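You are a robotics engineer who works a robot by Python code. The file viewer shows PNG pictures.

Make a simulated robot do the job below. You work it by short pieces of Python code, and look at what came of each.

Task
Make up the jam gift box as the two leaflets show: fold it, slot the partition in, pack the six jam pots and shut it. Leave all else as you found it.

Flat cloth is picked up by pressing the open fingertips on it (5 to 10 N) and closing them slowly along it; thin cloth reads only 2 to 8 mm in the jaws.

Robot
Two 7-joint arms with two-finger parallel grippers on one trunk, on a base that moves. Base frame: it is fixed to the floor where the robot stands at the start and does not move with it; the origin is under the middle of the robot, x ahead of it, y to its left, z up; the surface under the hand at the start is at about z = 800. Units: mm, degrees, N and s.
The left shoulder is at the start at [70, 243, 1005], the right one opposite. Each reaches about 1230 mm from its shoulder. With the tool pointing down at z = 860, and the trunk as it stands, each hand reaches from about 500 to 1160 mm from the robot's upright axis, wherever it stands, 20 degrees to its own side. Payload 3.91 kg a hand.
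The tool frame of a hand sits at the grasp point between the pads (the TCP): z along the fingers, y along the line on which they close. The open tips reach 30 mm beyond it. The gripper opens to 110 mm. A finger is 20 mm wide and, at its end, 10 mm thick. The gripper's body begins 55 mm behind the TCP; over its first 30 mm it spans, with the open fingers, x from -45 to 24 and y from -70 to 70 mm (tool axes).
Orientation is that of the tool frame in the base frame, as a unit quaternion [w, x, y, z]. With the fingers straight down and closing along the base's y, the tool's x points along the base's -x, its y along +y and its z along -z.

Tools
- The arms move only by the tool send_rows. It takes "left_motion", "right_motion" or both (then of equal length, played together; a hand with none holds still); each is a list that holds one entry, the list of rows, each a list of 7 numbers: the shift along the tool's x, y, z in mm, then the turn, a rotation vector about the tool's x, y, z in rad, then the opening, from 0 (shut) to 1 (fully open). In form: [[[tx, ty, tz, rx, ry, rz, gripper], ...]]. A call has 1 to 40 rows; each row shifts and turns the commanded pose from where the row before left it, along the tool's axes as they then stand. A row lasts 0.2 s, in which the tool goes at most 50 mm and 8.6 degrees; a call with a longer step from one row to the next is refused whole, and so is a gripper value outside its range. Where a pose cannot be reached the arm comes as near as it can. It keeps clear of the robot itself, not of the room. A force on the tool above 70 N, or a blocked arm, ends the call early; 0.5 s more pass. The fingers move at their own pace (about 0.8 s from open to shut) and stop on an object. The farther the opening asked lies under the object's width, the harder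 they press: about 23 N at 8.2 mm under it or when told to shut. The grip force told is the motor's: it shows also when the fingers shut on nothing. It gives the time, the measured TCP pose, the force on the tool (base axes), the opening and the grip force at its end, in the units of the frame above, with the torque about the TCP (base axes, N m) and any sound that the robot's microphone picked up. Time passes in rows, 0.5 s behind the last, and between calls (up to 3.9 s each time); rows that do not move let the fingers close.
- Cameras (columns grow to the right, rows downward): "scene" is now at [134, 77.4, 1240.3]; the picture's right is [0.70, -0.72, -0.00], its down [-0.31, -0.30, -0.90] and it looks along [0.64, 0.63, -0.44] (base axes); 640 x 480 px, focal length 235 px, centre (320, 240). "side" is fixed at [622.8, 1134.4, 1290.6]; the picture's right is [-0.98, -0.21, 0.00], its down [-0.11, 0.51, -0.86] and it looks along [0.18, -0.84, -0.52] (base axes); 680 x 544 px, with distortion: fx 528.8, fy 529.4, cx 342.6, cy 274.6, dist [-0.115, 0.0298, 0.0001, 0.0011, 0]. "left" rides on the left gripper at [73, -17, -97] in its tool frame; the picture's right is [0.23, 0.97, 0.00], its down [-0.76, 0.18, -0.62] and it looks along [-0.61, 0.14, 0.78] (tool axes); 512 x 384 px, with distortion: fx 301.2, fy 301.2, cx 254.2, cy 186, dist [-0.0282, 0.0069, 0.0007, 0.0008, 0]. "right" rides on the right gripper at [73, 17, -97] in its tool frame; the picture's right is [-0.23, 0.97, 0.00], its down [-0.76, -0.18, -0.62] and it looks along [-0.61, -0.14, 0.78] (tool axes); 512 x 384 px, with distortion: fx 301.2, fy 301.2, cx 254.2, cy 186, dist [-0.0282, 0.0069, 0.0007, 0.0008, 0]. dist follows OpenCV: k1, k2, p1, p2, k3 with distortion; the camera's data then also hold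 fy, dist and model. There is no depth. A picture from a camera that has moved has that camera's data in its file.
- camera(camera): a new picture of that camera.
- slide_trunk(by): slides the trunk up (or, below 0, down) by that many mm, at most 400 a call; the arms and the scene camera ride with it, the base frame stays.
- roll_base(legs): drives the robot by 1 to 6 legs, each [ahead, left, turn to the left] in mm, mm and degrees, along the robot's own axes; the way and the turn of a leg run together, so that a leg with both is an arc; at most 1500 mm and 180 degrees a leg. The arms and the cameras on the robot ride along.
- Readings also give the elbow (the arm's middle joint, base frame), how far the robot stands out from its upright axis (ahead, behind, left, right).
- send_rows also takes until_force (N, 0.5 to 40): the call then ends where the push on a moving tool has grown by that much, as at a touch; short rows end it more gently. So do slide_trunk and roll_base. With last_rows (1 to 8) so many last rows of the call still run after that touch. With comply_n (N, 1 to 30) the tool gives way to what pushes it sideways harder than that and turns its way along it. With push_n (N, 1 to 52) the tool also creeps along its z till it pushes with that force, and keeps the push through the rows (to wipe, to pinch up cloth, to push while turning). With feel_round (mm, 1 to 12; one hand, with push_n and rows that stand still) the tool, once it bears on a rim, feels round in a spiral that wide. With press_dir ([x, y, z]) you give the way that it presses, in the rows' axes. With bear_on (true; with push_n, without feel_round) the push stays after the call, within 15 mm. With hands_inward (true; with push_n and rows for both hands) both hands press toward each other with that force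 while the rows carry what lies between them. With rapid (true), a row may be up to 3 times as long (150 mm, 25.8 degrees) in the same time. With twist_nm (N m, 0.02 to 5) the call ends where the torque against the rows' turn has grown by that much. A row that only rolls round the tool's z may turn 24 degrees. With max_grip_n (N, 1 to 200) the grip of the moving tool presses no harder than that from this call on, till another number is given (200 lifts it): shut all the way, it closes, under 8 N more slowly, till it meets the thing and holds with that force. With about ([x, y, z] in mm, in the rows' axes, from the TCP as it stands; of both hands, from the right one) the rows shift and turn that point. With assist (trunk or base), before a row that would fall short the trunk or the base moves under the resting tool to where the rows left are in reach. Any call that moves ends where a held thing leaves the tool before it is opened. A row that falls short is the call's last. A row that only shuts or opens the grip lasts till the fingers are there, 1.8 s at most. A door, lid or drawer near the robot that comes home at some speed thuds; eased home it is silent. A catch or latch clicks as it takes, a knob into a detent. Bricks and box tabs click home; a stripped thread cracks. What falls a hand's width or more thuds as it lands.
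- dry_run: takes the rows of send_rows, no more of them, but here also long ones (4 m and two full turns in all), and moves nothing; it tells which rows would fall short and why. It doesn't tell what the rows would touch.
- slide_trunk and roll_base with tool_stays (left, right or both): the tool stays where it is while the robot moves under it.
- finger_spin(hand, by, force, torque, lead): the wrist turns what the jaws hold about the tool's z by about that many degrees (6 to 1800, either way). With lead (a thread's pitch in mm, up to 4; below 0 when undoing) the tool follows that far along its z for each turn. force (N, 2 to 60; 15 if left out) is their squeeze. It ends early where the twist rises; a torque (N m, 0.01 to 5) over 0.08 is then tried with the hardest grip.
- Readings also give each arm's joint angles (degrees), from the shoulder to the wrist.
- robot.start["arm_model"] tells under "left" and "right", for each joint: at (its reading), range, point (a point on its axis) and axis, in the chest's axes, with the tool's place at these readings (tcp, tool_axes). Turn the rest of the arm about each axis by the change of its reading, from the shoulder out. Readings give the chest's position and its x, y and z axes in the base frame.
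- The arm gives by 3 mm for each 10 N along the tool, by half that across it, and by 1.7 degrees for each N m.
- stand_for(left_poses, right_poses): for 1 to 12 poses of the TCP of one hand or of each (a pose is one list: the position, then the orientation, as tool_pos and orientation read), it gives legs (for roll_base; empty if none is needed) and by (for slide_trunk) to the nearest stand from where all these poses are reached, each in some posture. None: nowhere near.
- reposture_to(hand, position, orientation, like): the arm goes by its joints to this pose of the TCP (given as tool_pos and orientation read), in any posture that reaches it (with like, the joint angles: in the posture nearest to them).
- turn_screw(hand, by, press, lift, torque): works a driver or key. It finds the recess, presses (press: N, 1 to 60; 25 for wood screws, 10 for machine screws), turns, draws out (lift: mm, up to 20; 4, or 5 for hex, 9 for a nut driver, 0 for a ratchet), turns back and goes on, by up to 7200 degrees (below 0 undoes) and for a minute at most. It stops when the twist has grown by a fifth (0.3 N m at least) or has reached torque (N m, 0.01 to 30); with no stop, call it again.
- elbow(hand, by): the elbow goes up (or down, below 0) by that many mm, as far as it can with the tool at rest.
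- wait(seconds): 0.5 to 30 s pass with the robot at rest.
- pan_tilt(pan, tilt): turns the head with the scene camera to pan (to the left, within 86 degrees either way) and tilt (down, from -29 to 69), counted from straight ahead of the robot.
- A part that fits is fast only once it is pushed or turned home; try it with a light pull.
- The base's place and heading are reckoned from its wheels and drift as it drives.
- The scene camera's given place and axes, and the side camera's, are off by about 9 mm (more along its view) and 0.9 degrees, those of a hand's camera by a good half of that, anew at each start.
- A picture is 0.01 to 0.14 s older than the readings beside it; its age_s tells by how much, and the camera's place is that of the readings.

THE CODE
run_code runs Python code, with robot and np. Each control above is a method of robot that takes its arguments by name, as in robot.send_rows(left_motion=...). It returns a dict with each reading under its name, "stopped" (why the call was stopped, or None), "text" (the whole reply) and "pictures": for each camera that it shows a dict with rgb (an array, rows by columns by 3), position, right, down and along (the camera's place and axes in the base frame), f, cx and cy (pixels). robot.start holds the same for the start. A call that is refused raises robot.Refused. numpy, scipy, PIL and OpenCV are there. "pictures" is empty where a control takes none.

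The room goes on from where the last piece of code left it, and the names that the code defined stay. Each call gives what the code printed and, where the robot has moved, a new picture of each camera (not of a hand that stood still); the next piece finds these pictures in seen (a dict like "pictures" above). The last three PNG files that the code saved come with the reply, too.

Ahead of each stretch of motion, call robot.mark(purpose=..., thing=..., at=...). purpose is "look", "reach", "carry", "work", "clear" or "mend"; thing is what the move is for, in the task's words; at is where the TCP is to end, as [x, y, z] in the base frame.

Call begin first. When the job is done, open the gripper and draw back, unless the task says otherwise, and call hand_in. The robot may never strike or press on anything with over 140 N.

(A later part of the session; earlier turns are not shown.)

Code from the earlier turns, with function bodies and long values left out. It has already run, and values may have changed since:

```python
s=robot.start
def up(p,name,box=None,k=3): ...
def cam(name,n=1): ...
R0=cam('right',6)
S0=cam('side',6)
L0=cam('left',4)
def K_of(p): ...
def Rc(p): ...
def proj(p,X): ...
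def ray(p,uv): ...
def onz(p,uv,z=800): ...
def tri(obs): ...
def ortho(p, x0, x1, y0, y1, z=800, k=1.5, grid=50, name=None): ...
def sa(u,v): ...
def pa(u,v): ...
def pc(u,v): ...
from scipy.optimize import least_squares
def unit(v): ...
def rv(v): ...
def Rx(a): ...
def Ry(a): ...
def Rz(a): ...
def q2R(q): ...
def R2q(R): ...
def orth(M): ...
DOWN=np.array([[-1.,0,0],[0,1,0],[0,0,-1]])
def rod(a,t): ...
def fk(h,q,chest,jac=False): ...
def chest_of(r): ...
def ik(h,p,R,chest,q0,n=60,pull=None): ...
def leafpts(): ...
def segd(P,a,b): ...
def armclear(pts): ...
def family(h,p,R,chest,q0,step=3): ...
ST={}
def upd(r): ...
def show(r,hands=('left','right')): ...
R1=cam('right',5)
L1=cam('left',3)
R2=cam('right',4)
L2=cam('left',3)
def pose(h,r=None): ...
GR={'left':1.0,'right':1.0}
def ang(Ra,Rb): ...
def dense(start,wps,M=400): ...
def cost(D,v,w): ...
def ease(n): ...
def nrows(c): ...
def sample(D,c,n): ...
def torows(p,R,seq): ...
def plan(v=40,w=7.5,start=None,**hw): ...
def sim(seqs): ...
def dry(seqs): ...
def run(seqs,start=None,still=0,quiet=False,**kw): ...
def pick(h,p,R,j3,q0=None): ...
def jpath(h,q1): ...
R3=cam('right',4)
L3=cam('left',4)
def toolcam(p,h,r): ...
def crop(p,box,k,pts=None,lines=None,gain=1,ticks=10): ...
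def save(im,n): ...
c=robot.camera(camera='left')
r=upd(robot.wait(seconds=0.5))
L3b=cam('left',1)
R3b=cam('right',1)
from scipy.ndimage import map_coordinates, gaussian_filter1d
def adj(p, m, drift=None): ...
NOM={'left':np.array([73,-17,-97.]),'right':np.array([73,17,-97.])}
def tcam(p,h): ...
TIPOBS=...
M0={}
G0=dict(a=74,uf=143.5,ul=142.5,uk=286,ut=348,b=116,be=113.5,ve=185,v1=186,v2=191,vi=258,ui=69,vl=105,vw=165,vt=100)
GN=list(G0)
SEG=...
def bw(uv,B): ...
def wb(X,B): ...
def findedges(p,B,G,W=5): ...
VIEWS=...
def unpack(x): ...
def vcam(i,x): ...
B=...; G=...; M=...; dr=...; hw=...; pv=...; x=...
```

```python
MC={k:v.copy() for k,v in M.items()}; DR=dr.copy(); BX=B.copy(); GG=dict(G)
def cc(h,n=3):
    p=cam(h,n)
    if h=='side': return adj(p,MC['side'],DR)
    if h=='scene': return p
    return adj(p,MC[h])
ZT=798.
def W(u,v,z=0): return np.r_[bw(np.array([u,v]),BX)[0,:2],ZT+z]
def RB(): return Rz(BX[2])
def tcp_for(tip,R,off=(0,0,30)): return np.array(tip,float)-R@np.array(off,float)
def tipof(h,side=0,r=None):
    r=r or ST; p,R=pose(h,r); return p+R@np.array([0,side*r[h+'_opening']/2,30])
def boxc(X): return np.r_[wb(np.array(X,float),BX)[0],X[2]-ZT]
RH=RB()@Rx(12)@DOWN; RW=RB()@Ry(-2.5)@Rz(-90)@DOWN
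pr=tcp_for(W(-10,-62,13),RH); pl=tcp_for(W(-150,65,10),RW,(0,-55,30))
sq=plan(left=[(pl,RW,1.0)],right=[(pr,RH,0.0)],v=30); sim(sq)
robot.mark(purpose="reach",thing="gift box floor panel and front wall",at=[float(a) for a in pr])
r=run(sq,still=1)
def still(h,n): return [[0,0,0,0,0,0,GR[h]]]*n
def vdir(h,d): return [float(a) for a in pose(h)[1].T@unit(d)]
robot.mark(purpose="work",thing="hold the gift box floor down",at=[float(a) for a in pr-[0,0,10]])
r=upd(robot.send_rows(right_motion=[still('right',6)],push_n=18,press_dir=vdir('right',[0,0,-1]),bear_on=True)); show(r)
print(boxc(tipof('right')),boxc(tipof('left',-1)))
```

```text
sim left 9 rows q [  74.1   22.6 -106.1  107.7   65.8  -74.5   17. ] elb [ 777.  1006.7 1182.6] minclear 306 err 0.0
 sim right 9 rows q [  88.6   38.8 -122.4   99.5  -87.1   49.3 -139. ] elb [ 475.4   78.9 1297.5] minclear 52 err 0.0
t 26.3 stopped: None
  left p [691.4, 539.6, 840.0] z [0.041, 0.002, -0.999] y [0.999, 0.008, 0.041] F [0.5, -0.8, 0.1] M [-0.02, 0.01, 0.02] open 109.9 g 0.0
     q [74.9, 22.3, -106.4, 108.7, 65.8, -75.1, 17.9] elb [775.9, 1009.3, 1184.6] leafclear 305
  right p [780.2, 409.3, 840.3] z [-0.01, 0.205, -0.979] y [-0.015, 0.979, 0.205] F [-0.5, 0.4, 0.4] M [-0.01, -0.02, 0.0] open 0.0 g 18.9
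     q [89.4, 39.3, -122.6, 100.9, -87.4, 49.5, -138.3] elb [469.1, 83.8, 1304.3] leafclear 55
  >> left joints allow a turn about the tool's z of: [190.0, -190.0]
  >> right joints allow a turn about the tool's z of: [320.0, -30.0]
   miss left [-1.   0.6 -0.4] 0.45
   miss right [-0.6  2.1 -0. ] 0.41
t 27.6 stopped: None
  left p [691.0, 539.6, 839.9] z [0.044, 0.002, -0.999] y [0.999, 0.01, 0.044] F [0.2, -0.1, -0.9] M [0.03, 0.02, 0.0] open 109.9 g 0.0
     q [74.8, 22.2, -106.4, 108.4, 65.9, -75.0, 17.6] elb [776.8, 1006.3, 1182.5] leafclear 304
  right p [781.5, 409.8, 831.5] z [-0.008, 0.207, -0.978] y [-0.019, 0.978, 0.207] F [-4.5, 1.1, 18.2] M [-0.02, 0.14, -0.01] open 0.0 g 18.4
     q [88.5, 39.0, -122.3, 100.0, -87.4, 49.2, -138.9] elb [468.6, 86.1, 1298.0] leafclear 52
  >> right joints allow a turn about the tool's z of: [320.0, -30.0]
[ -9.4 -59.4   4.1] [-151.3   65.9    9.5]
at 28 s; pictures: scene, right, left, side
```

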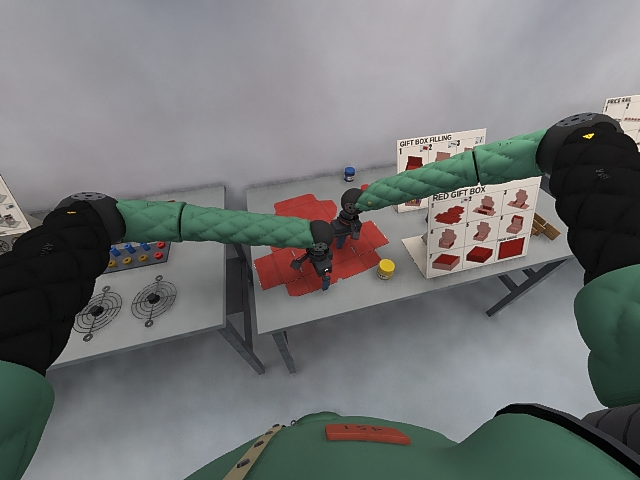

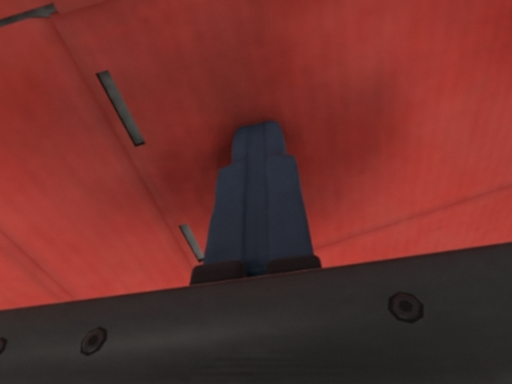

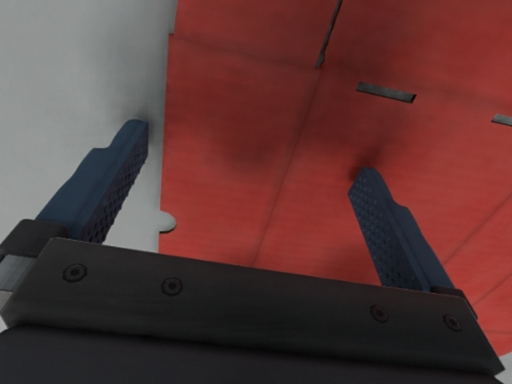

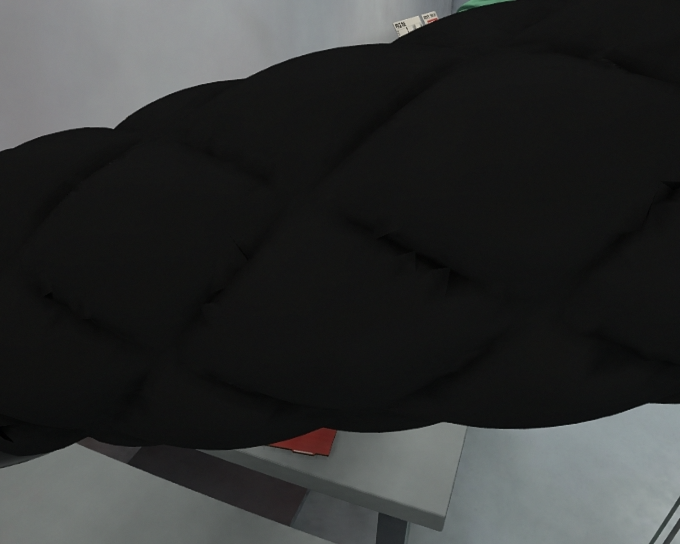

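```python
def lin(h,d,n,g=None):
    t=pose(h)[1].T@np.array(d,float)/n
    return [[*map(float,t),0,0,0,GR[h] if g is None else g]]*n
robot.mark(purpose="reach",thing="gift box front wall edge",at=[693,540,828])
r=upd(robot.send_rows(left_motion=[lin('left',[1,0,-6],2)+lin('left',[0,0,-8],10)],until_force=2)); show(r)
print(boxc(tipof('left',-1)),boxc(tipof('left',1)))
r=upd(robot.wait(seconds=0.5)); show(r,['left']); print(boxc(tipof('left',-1)),boxc(tipof('left',1)))
```

```text
t 29.2 stopped: stopped in row 6 (left hand): the force on the tool changed by as much as was asked; the commanded pose now lies on the row's line, as far along as the tool got
  left p [692.6, 539.5, 833.3] z [0.044, 0.002, -0.999] y [0.999, 0.008, 0.044] F [0.1, 0.6, 1.2] M [0.01, 0.04, -0.08] open 109.9 g 0.0
     q [74.4, 22.2, -106.5, 107.9, 65.6, -74.7, 17.3] elb [773.6, 1010.1, 1179.6] leafclear 304
  right p [781.5, 409.8, 831.5] z [-0.01, 0.209, -0.978] y [-0.019, 0.978, 0.209] F [-4.3, 0.7, 18.8] M [0.01, 0.11, -0.04] open 0.0 g 17.2
     q [88.5, 39.0, -122.3, 100.0, -87.3, 49.2, -139.0] elb [468.6, 86.1, 1298.0] leafclear 52
  >> left joints allow a turn about the tool's z of: [190.0, -190.0]
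  >> stopped in row 6 (left hand): the force on the tool changed by as much as was asked; the commanded pose now lies on the row's line, as far along as the tool got
[-149.7   65.9    2.9] [-39.9  65.1   7.7]
t 29.7 stopped: None
  left p [692.6, 539.5, 833.4] z [0.044, 0.002, -0.999] y [0.999, 0.008, 0.044] F [-0.8, -1.0, 0.5] M [-0.01, 0.03, 0.0] open 109.9 g 0.1
     q [74.4, 22.2, -106.5, 107.9, 65.6, -74.7, 17.3] elb [773.6, 1010.1, 1179.6] leafclear 304
[-149.7   65.9    3. ] [-39.9  65.1   7.8]
at 30 s; pictures: scene, left, side
```

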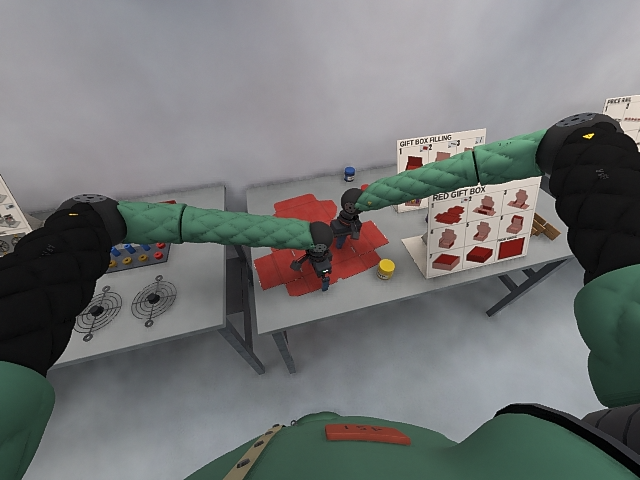

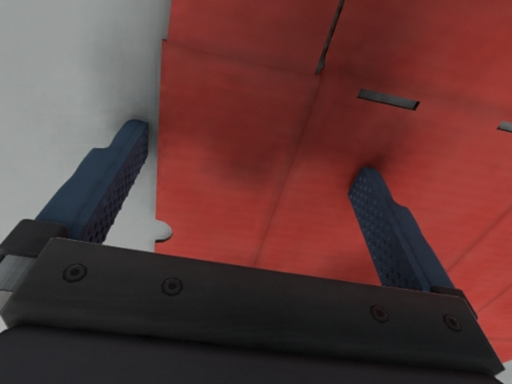

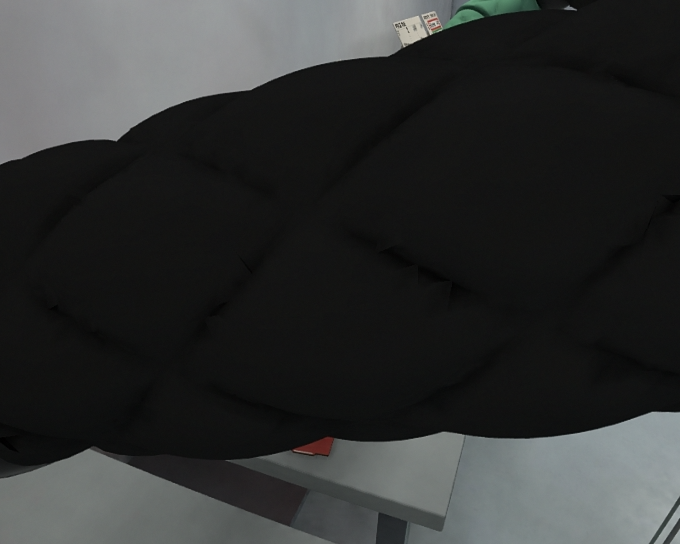

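```python
r=upd(robot.send_rows(left_motion=[lin('left',[0,0,-6],10)],until_force=3.5)); show(r,['left'])
print(boxc(tipof('left',-1)),boxc(tipof('left',1)))
```

```text
t 31.0 stopped: stopped in row 4 (left hand): the force on the tool changed by as much as was asked; the commanded pose now lies on the row's line, as far along as the tool got
  left p [692.6, 539.7, 833.3] z [0.044, 0.002, -0.999] y [0.999, 0.008, 0.044] F [0.8, 1.7, 1.4] M [0.02, 0.05, -0.01] open 109.9 g 0.1
     q [74.3, 22.2, -106.5, 107.9, 65.6, -74.7, 17.2] elb [773.6, 1010.1, 1179.6] leafclear 304
  >> left joints allow a turn about the tool's z of: [190.0, -190.0]
  >> stopped in row 4 (left hand): the force on the tool changed by as much as was asked; the commanded pose now lies on the row's line, as far along as the tool got
[-149.7   66.1    2.9] [-39.9  65.3   7.7]
at 31 s; pictures: scene, side
```

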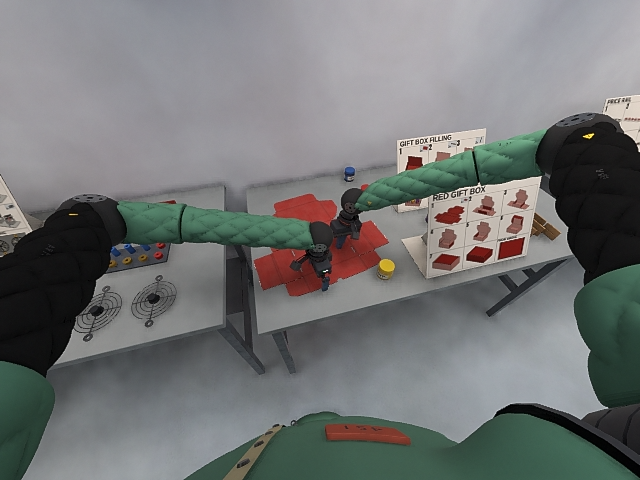

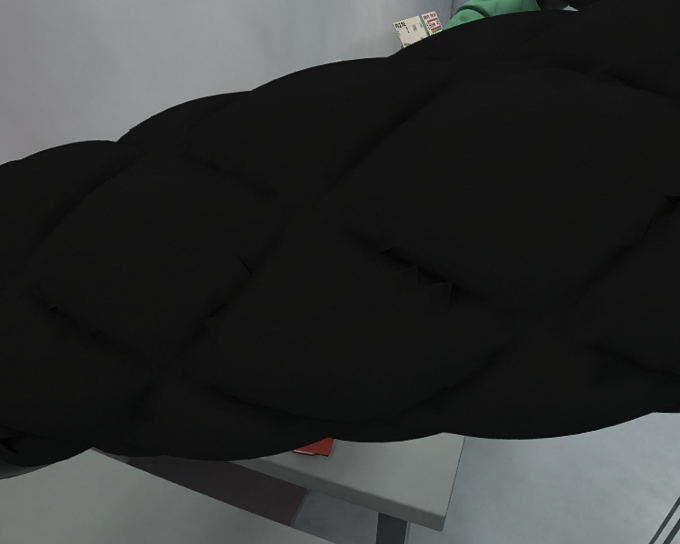

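```python
ZT=800.5
def lift_rows(h,inward,L,zs,g=None):
    R=pose(h)[1]; rows=[]; pu=pz=0
    for z in zs:
        u=L-np.sqrt(L*L-z*z); d=np.array(inward)*(u-pu)+np.array([0,0,z-pz]); pu,pz=u,z
        rows.append([*map(float,R.T@d),0,0,0,GR[h] if g is None else g])
    return rows
U=RB()[:,0]; V=RB()[:,1]
robot.mark(purpose="work",thing="fold up the front wall",at=[703,540,857])
rows=still('left',5)+lift_rows('left',U,69,[1,2.5,4.5,7,10,13.5,17,20.5,24])+still('left',2)
r=upd(robot.send_rows(left_motion=[rows],push_n=6,press_dir=vdir('left',U))); show(r)
print(boxc(tipof('left',-1)),boxc(tipof('left',1)))
```

```text
t 34.5 stopped: None
  left p [717.3, 540.2, 856.7] z [0.045, 0.003, -0.999] y [0.999, 0.011, 0.045] F [0.3, -0.5, -1.3] M [0.0, 0.02, -0.02] open 109.9 g 0.0
     q [75.9, 23.1, -104.9, 107.2, 67.8, -75.6, 14.9] elb [781.5, 1019.3, 1194.7] leafclear 308
  right p [781.6, 408.9, 832.1] z [-0.004, 0.207, -0.978] y [-0.018, 0.978, 0.207] F [0.6, -0.9, 17.0] M [-0.07, 0.0, -0.02] open 0.0 g 18.3
     q [88.6, 39.0, -122.4, 100.1, -87.8, 49.0, -138.6] elb [467.7, 86.6, 1300.8] leafclear 52
  >> left joints allow a turn about the tool's z of: [190.0, -190.0]
[-125.    66.1   23.7] [-15.2  65.6  28.7]
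at 35 s; pictures: scene, left, side
```

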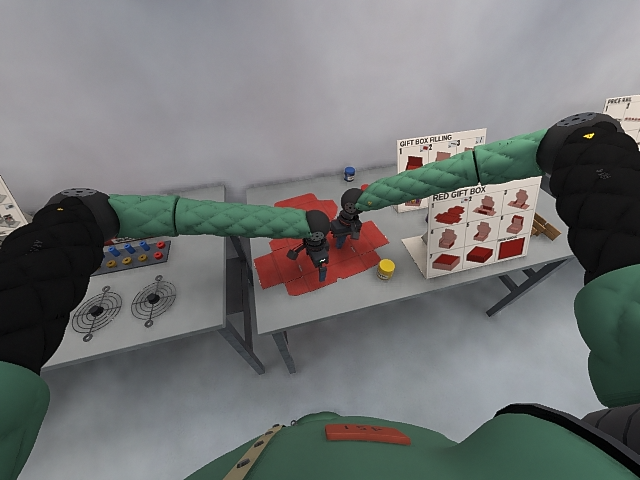

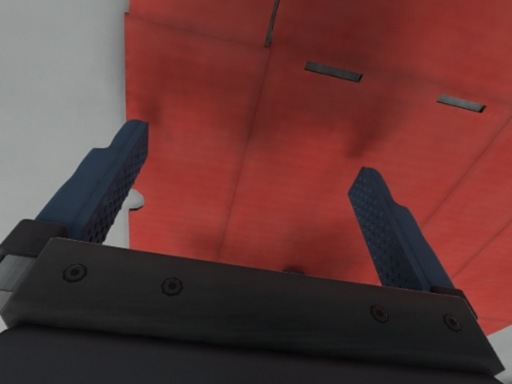

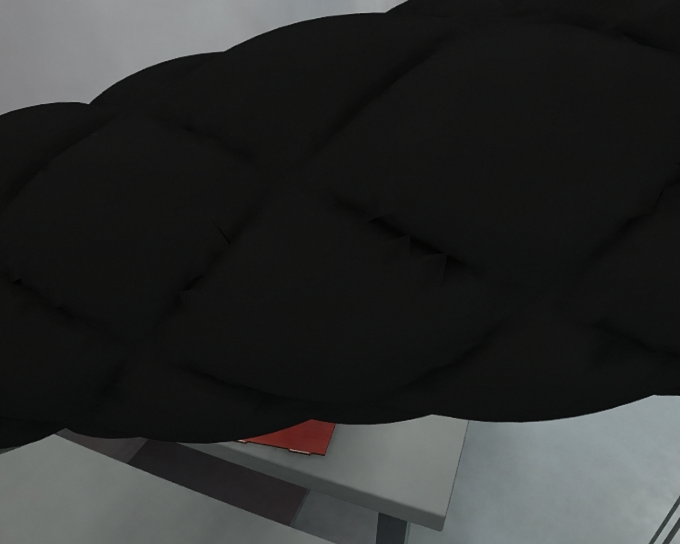

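```python
TH=2.6
def hinge(o,a,deg):
    R=rv(unit(a)*np.radians(deg)); o=np.array(o,float); T=np.eye(4); T[:3,:3]=R; T[:3,3]=o-R@o; return T
ANG=dict(front=0,back=0,lid=0,tuck=0,wingL=0,wingR=0,efL=0,efR=0,ebL=0,ebR=0,outL=0,outR=0,topL=0,topR=0,inL=0,inR=0)
def panels(A=None,B=None):
    A={**ANG,**(A or {})}; g=GG; B=BX if B is None else B; z=TH/2
    T0=np.eye(4); T0[:3,:3]=Rz(B[2]); T0[:3,3]=[B[0],B[1],ZT]
    P={}
    def add(n,T,poly): P[n]=(np.c_[np.array(poly,float),np.full(len(poly),z),np.ones(len(poly))]@T.T)[:,:3]
    a,b,be,ve,uf,ul,uk,ut,vl,vw,vt,vi,ui=[g[k] for k in 'a b be ve uf ul uk ut vl vw vt vi ui'.split()]
    add('base',T0,[(-a,-b),(-a,b),(a,b),(a,-b)])
    Tf=T0@hinge([-a,0,z],[0,1,0],A['front']); add('front',Tf,[(-a,-be),(-a,be),(-uf,be),(-uf,10),(-uf+7,7),(-uf+10,0),(-uf+7,-7),(-uf,-10),(-uf,-be)])
    Tb=T0@hinge([a,0,z],[0,-1,0],A['back']); add('back',Tb,[(a,-be),(a,be),(ul,be),(ul,-be)])
    Tl=Tb@hinge([ul,0,z],[0,-1,0],A['lid']); add('lid',Tl,[(ul,-vl),(ul,vl),(uk,vl),(uk,-vl)])
    Tt=Tl@hinge([uk,0,z],[0,-1,0],A['tuck']); add('tuck',Tt,[(uk,-vt),(uk,vt),(ut-20,vt),(ut-6,vt-6),(ut,vt-20),(ut,20-vt),(ut-6,6-vt),(ut-20,-vt)])
    for S,sg in (('L',1),('R',-1)):
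        m=lambda pl:[(u,sg*v) for u,v in pl]
        for n,T,su in (('ef',Tf,-1),('eb',Tb,1)):
            add(n+S,T@hinge([0,sg*be,z],[sg,0,0],A[n+S]),m([(su*u,v) for u,v in [(a+1.5,be),(a+1.5,ve-5),(a+6,ve),(125,ve),(137.5,ve-24),(141,be)]]))
        add('wing'+S,Tl@hinge([0,sg*vl,z],[sg,0,0],A['wing'+S]),m([(145,vl),(147,115),(155,128),(172,143),(210,vw),(261,vw),(281,vl)]))
        To=T0@hinge([0,sg*b,z],[sg,0,0],A['out'+S]); add('out'+S,To,m([(-a,b),(a,b),(a,g['v1']+.5),(-a,g['v1']+.5)]))
        Tp=To@hinge([0,sg*(g['v1']+.5),z],[sg,0,0],A['top'+S]); add('top'+S,Tp,m([(-ui,g['v1']+.5),(ui,g['v1']+.5),(ui,g['v2']+.5),(-ui,g['v2']+.5)]))
        Ti=Tp@hinge([0,sg*(g['v2']+.5),z],[sg,0,0],A['in'+S]); add('in'+S,Ti,m([(-ui,g['v2']+.5),(ui,g['v2']+.5),(ui,vi),(-ui,vi)]))
    return P
def plines(p,P,only=None):
    out=[]
    for n,poly in P.items():
        if only and n not in only: continue
        for a,b in zip(poly,np.roll(poly,-1,0)):
            X=np.linspace(a,b,9); Y=(X-p['position'])@Rc(p).T
            ok=(Y[:,2]>15)&(np.hypot(Y[:,0],Y[:,1])<(1.9 if p['f']<400 else 1.0)*Y[:,2])
            if ok.sum()>1: out.append(proj(p,X[ok]))
    return out
def over(p,name,A=None,B=None,k=2.5,box=None,only=None,gain=1.2,pts=None):
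    H_,W_=p['rgb'].shape[:2]
    im=crop(p,box or (0,0,W_,min(H_,330) if W_==512 else H_),k,pts=None if pts is None else proj(p,pts),lines=plines(p,panels(A,B),only),gain=gain,ticks=20)
    if name: save(im,name)
    return im
Lc=cc('left'); Rc_=cc('right')
over(Lc,'a.png'); over(Rc_,'b.png');
```

```text
at 35 s; pictures: a.png, b.png
```

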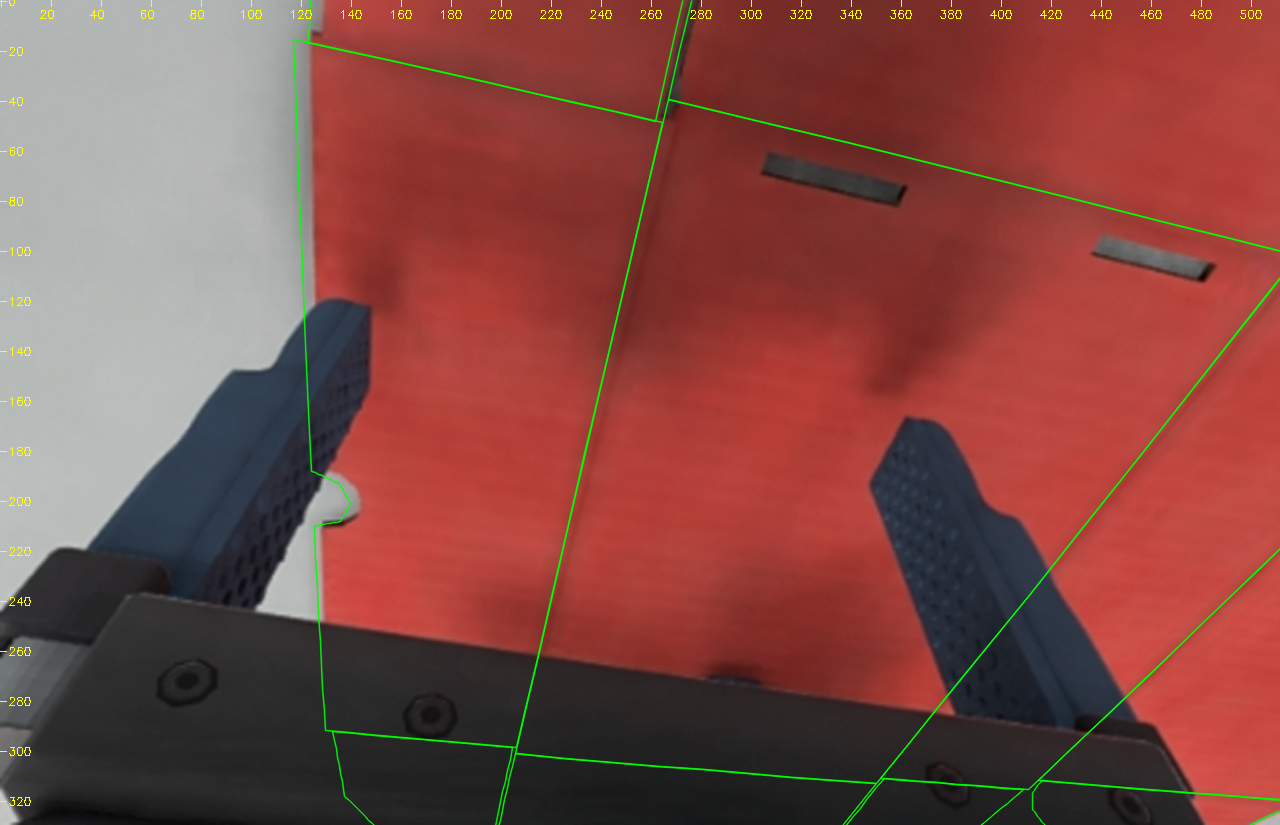

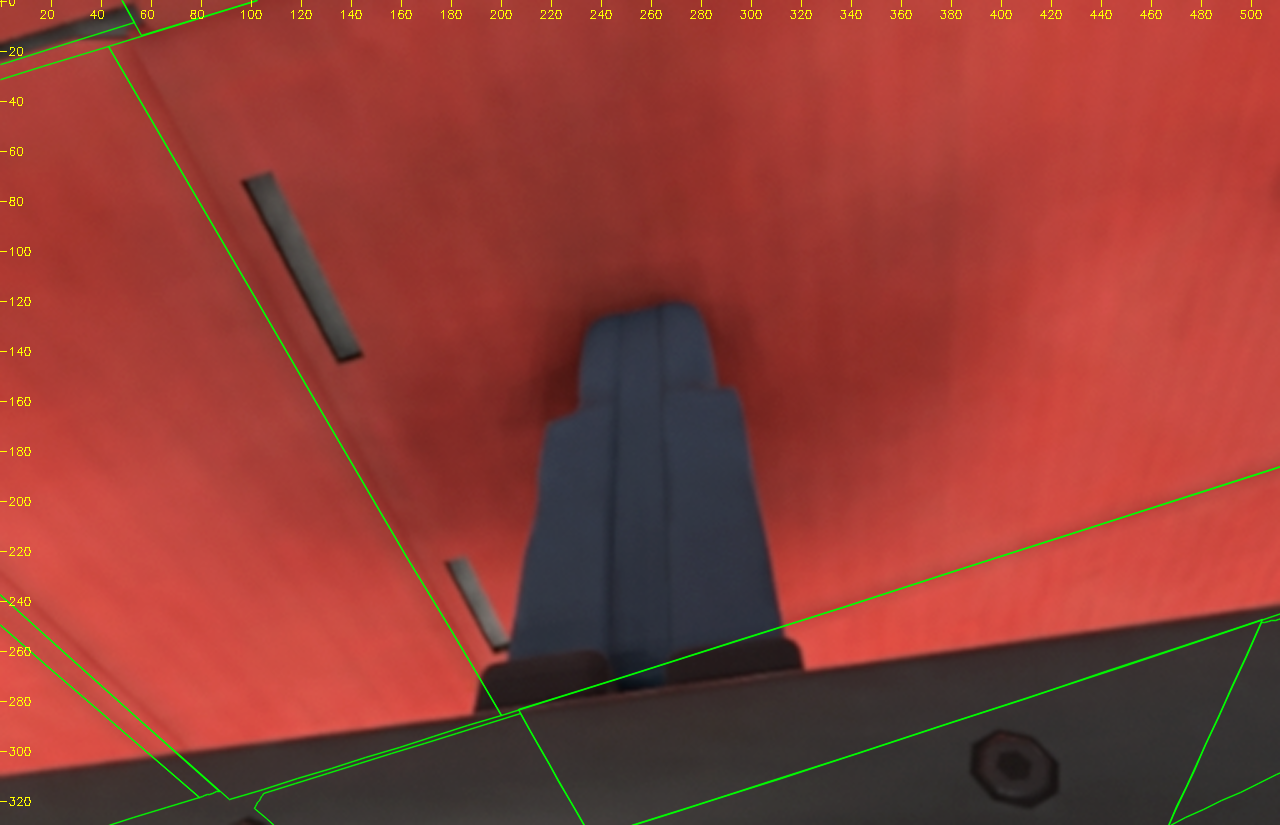

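```python
robot.mark(purpose="mend",thing="hold the gift box floor down harder",at=[781.6,409,832])
r=upd(robot.send_rows(right_motion=[still('right',3)],push_n=30,press_dir=vdir('right',[0,0,-1]),bear_on=True))
RWc=pose('left')[1]
robot.mark(purpose="mend",thing="front wall edge",at=[696,540,833.3])
sq=plan(left=[(tcp_for(W(-143,66,14),RWc,(0,-55,30)),RWc,1.0),(tcp_for(W(-147,66,4),RWc,(0,-55,30)),RWc,1.0)],v=12)
r=run(sq,quiet=True)
r=upd(robot.send_rows(left_motion=[lin('left',[0,0,-7],8)],until_force=2.5))
def brief(h,side,tag=''):
    F=RB().T@np.array(ST[h+'_ft_force']); o='right' if h=='left' else 'left'
    print(tag,'tip',boxc(tipof(h,side)),'F',F,'M',ST[h+'_moment'],'| other F',RB().T@np.array(ST[o+'_ft_force']),ST[o+'_tool_pos'],'|',(ST['stopped'] or '')[:25])
brief('left',-1,'down')
r=upd(robot.send_rows(left_motion=[lin('left',U*10,12)],until_force=4)); brief('left',-1,'edge')
r=upd(robot.send_rows(left_motion=[lin('left',U*1.5,1)+still('left',2)])); brief('left',-1,'preload')
up(cam('left',2),'a.png',(60,40,260,260),5)
```

```text
down tip [-147.6   64.9    0.5] F [-0.3  0.8  0.3] M [0.02, 0.03, 0.0] | other F [-2.3 -0.4 30.2] [781.6, 408.9, 831.8] | stopped in row 7 (left ha
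edge tip [-142.1   64.    -0.2] F [ 0.6 -0.1 -0.5] M [-0.03, 0.02, 0.0] | other F [-2.2 -1.3 29.4] [781.7, 408.9, 831.8] | stopped in row 7 (left ha
preload tip [-141.9   64.1   -0.3] F [-2.1  1.1  0.8] M [-0.01, 0.05, -0.06] | other F [-2.2 -1.2 29.5] [781.7, 408.9, 831.8] |
at 41 s; pictures: scene, left, side, a.png
```

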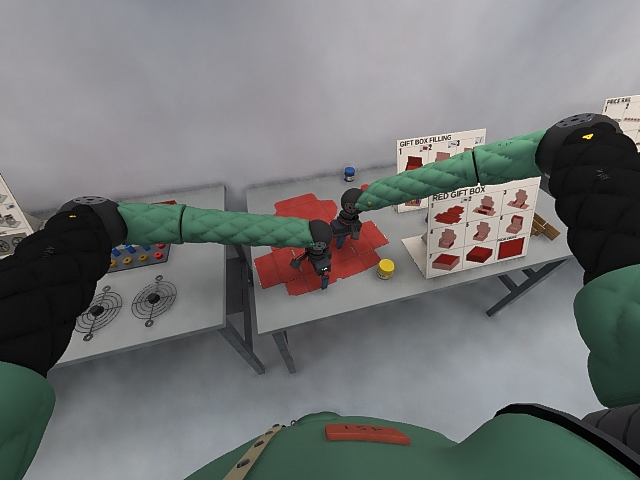

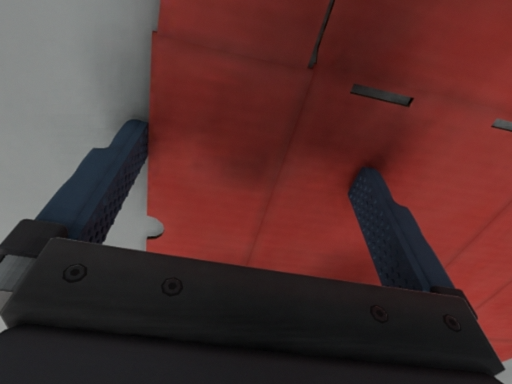

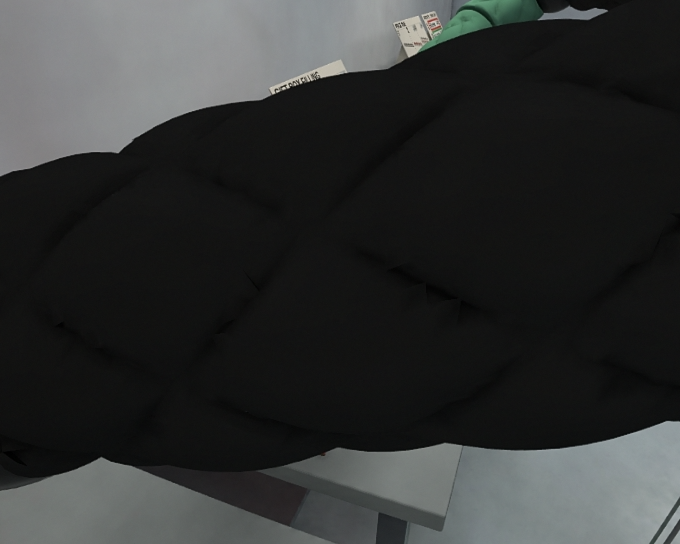

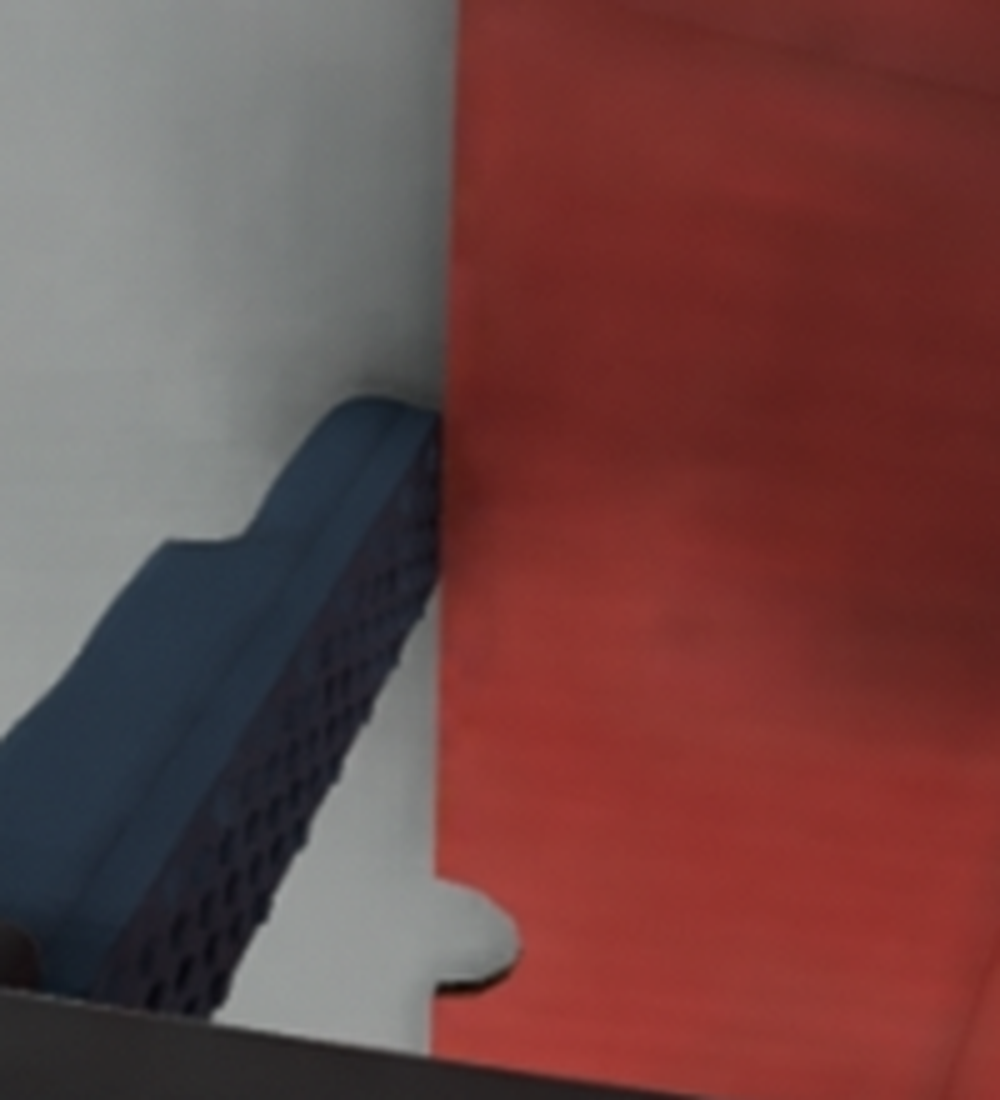

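```python
robot.mark(purpose="work",thing="fold up the front wall",at=[701,540,843])
for i in range(4):
    r=upd(robot.send_rows(left_motion=[lin('left',U*1.2,1)+still('left',1)])); brief('left',-1,'preload')
    if (RB().T@np.array(ST['left_ft_force']))[0]<-10.5: break
ims=[crop(cam('left',1),(100,60,420,250),2,gain=1.3,ticks=0)]
for dz in (2,2,3):
    r=upd(robot.send_rows(left_motion=[lin('left',U*0.2+[0,0,dz],2)+still('left',2)])); brief('left',-1,'lift')
    ims.append(crop(r['pictures']['left'] if 'left' in r['pictures'] else cam('left',1),(100,60,420,250),2,gain=1.3,ticks=0))
    if (RB().T@np.array(ST['left_ft_force']))[0]>-2: break
while len(ims)<4: ims.append(ims[-1]*0)
save(np.vstack([np.hstack(ims[:2]),np.hstack(ims[2:])]),'a.png')
```

```text
preload tip [-141.8   65.2   -0.2] F [-5.7 -1.2  0.2] M [0.0, 0.1, 0.03] | other F [-2.1 -0.4 29.7] [781.8, 408.9, 831.8] | 
preload tip [-141.6   65.2   -0.5] F [-5.9  0.7 -0.4] M [0.02, 0.17, -0.06] | other F [-3.2 -1.  32.2] [782.1, 408.9, 831.8] | 
preload tip [-141.5   65.3   -0.5] F [-7.9  2.6  0.2] M [0.06, 0.27, -0.16] | other F [-3.7 -1.3 31.9] [782.1, 408.8, 831.8] | 
preload tip [-139.4   65.7    0.8] F [-8.   3.5  1. ] M [0.04, 0.35, -0.22] | other F [-1.  -1.1 31.7] [783.8, 409.3, 832.4] | 
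lift tip [-138.2   64.2    0.6] F [-8.   3.5 -0.8] M [0.07, 0.24, -0.21] | other F [-0.4 -1.8 31.7] [784.0, 409.2, 832.4] | 
lift tip [-139.7   66.9    2.1] F [-7.6  3.5 -0.8] M [0.13, 0.17, -0.24] | other F [-0.  -1.1 31.7] [784.2, 409.2, 832.4] | 
lift tip [-135.7   65.4    5.6] F [ 0.4  1.1 -0.1] M [0.01, 0.0, 0.02] | other F [ 0.1  2.  27.8] [784.2, 409.2, 832.4] |
at 46 s; pictures: scene, left, side, a.png
```

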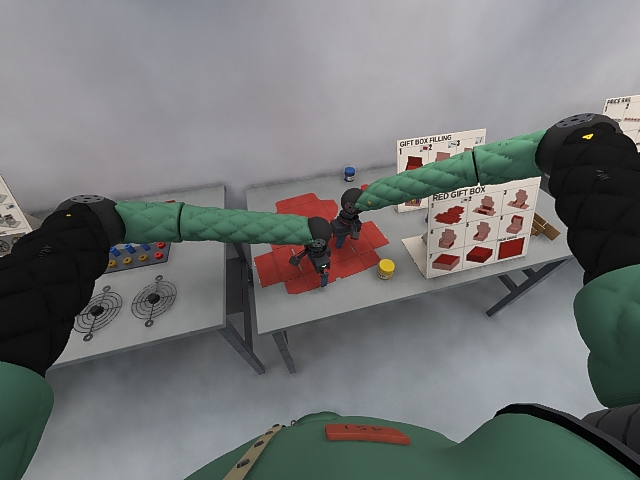

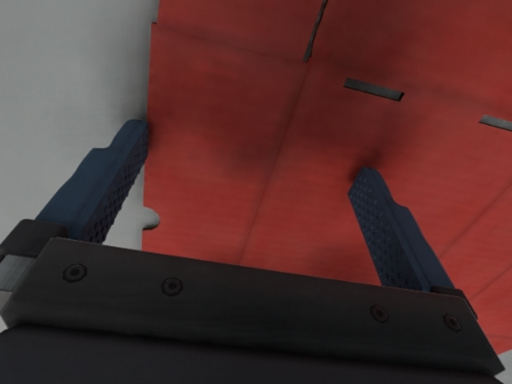

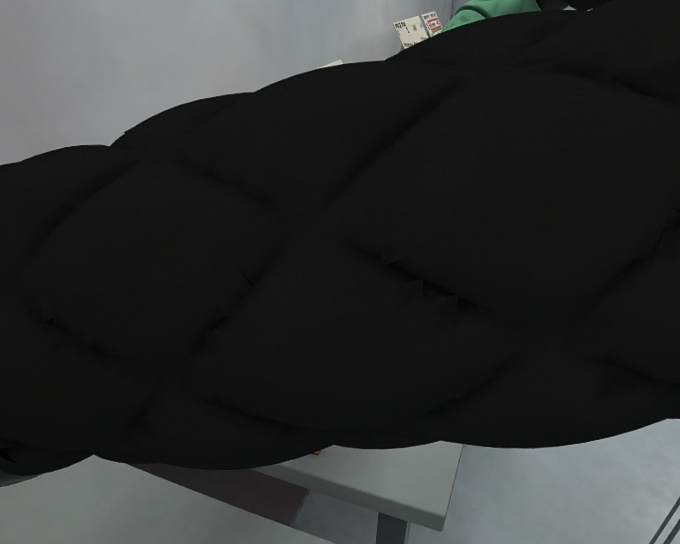

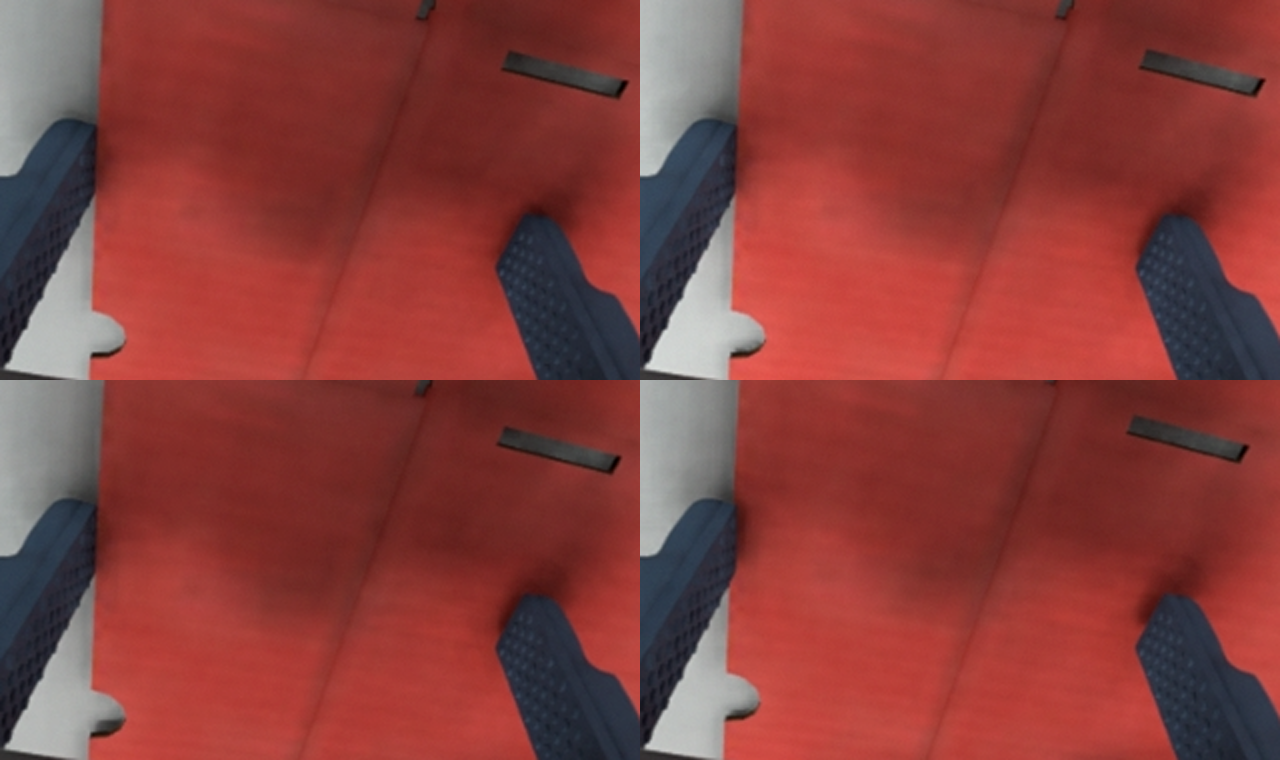

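```python
robot.mark(purpose="mend",thing="hold the gift box floor down harder",at=[784,409,832])
r=upd(robot.send_rows(right_motion=[still('right',3)],push_n=48,press_dir=vdir('right',[0,0,-1]),bear_on=True))
Lc=cc('left'); 
def fitblank(ps,B0,W=7,segs=None,free=(0,1,2)):
    B=np.array(B0,float)
    for Wd in (W,4,3):
        E=[findedges(p,B,GG,Wd) for p in ps]
        def f(x):
            Bx=B.copy(); Bx[list(free)]=x; res=[]
            for p,e in zip(ps,E):
                if not len(e): continue
                uv=wb(onz(p,e[:,1:],Bx[3]),Bx)
                res+=[uv[j,0 if SEG[int(k)][0]=='u' else 1]-SEG[int(k)][2]*GG[SEG[int(k)][1]] for j,k in enumerate(e[:,0]) if segs is None or SEG[int(k)][1] in segs]
            return np.array(res)
        o=least_squares(f,B[list(free)],loss='soft_l1',f_scale=0.5); B[list(free)]=o.x
    return B,len(o.fun),np.std(o.fun)
print(fitblank([Lc],[794,475,0,802.5])); print(fitblank([cc('right')],[794,475,0,801]))
BX=fitblank([Lc],[794,475,0,802.5])[0]; U=RB()[:,0]; V=RB()[:,1]
over(Lc,'a.png');
```

```text
(array([793.5, 474.3,  -0.5, 802.5]), 35, np.float64(1.145160043972706))
(array([793.6, 475.6,  -0.7, 801. ]), 17, np.float64(0.11571954280948756))
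at 46 s; pictures: scene, side, a.png
```

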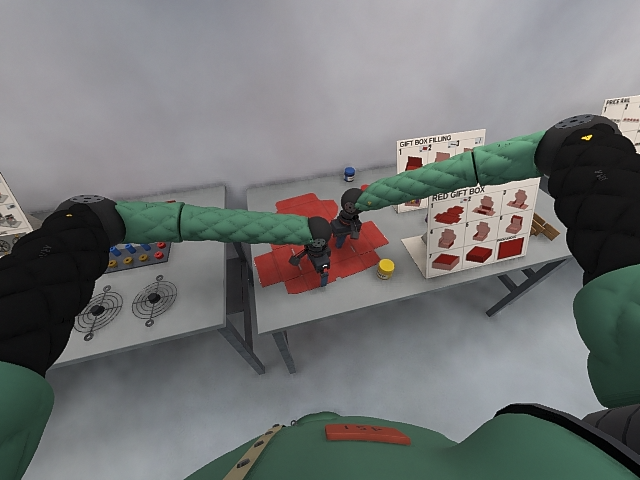

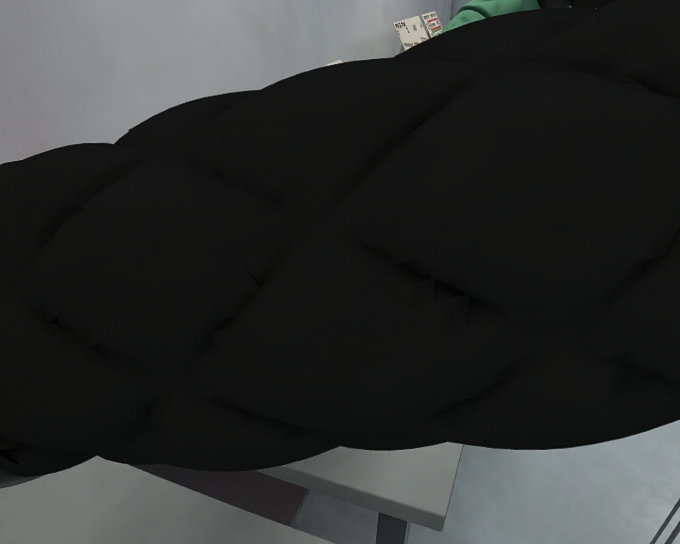

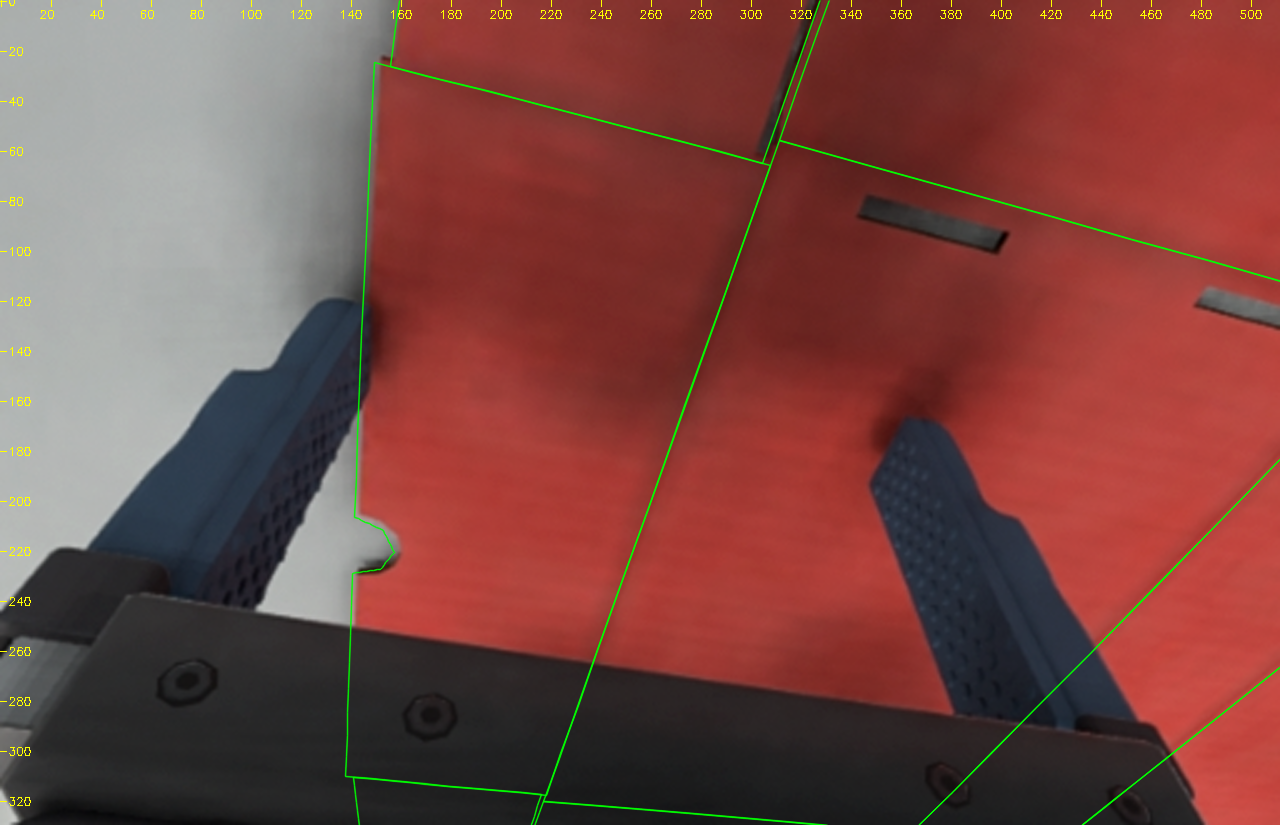

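```python
BX[:3]=[793.5,474.8,-0.6]; U=RB()[:,0]; V=RB()[:,1]
RW=RB()@Ry(-2.0)@Rz(-90)@DOWN
robot.mark(purpose="mend",thing="front wall edge",at=[704,530,832.5])
sq=plan(left=[(tcp_for(W(-147.5,57,6),RW,(0,-55,30)),RW,1.0),(tcp_for(W(-148,55,3.5),RW,(0,-55,30)),RW,1.0)],v=6)
r=run(sq,quiet=True)
r=upd(robot.send_rows(left_motion=[lin('left',[0,0,-7],8)],until_force=3)); brief('left',-1,'down')
r=upd(robot.send_rows(left_motion=[lin('left',U*10,10)],until_force=4)); brief('left',-1,'edge')
def FB(h): return RB().T@np.array(ST[h+'_ft_force'])
robot.mark(purpose="work",thing="fold up the front wall",at=[708,530,843])
r=upd(robot.send_rows(left_motion=[lin('left',U*4,2)+still('left',3)])); brief('left',-1,'preload')
for i in range(3):
    F=FB('left')
    if F[0]<-12 and abs(F[1])<1.5: break
    r=upd(robot.send_rows(left_motion=[lin('left',U*np.clip((13.5+F[0])*0.35,0,2)+V*np.clip(F[1]*0.3,-1.2,1.2),1)+still('left',3)])); brief('left',-1,'preload')
ims=[crop(cam('left',1),(100,60,420,260),1.4,gain=1.3,ticks=0)]
for dz in (1.5,1.5,1.5,1.5,2):
    if FB('left')[0]>-3: break
    r=upd(robot.send_rows(left_motion=[lin('left',U*0.15+[0,0,dz],1)+still('left',3)])); brief('left',-1,'lift')
    ims.append(crop(cam('left',1),(100,60,420,260),1.4,gain=1.3,ticks=0))
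while len(ims)<6: ims.append(ims[-1]*0)
save(np.vstack([np.hstack(ims[:3]),np.hstack(ims[3:])]),'a.png')
```

```text
down tip [-146.9   53.9   -0.2] F [-0.7 -0.6  0.2] M [0.02, 0.0, 0.04] | other F [-2.7  0.1 49. ] [784.3, 409.1, 832.2] | stopped in row 6 (left ha
edge tip [-144.3   54.8   -0.4] F [-0.4  0.6  0.3] M [0.02, 0.03, 0.01] | other F [-4.2 -0.5 49. ] [784.3, 409.1, 832.2] | stopped in row 6 (left ha
preload tip [-144.3   55.1    0.5] F [-8.9  3.9  0.2] M [0.1, 0.31, -0.22] | other F [-2.5 -0.7 48. ] [784.3, 409.1, 832.2] | 
preload tip [-143.2   56.     0.4] F [-10.8  -0.1  -1.1] M [0.05, 0.34, 0.01] | other F [-1.6  0.4 48.3] [784.6, 409.4, 832.4] | 
preload tip [-141.6   56.4    0.3] F [-11.9   0.5   0.9] M [0.06, 0.33, -0.09] | other F [-0.1 -0.7 47.9] [785.0, 409.3, 832.4] | 
preload tip [-141.3   56.6    0.2] F [-12.5   2.6   0.6] M [0.05, 0.32, -0.07] | other F [ 0.1 -1.5 47.6] [785.1, 409.3, 832.4] | 
lift tip [-140.7   57.4    0.8] F [-12.5   2.8  -0.5] M [0.04, 0.36, -0.17] | other F [ 0.1 -0.9 48.6] [785.1, 409.2, 832.2] | 
lift tip [-141.6   57.3    2.3] F [-13.    2.5  -0.1] M [0.02, 0.33, -0.17] | other F [ 0.8 -0.5 47.6] [785.2, 409.2, 832.2] | 
lift tip [-140.5   57.3    4.5] F [-12.2   3.2  -0.6] M [0.08, 0.33, -0.17] | other F [-0.1 -1.4 47.3] [785.3, 409.2, 832.2] | 
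lift tip [-140.7   57.5    5.1] F [-12.2   3.1  -1.4] M [0.07, 0.35, -0.19] | other F [ 0.7 -0.7 46.4] [785.4, 409.2, 832.2] | 
lift tip [-140.    57.     8.1] F [-12.6   2.7  -1.3] M [0.14, 0.33, -0.21] | other F [ 1.2 -1.2 47.8] [785.4, 409.2, 832.2] |
at 59 s; pictures: scene, left, side, a.png
```

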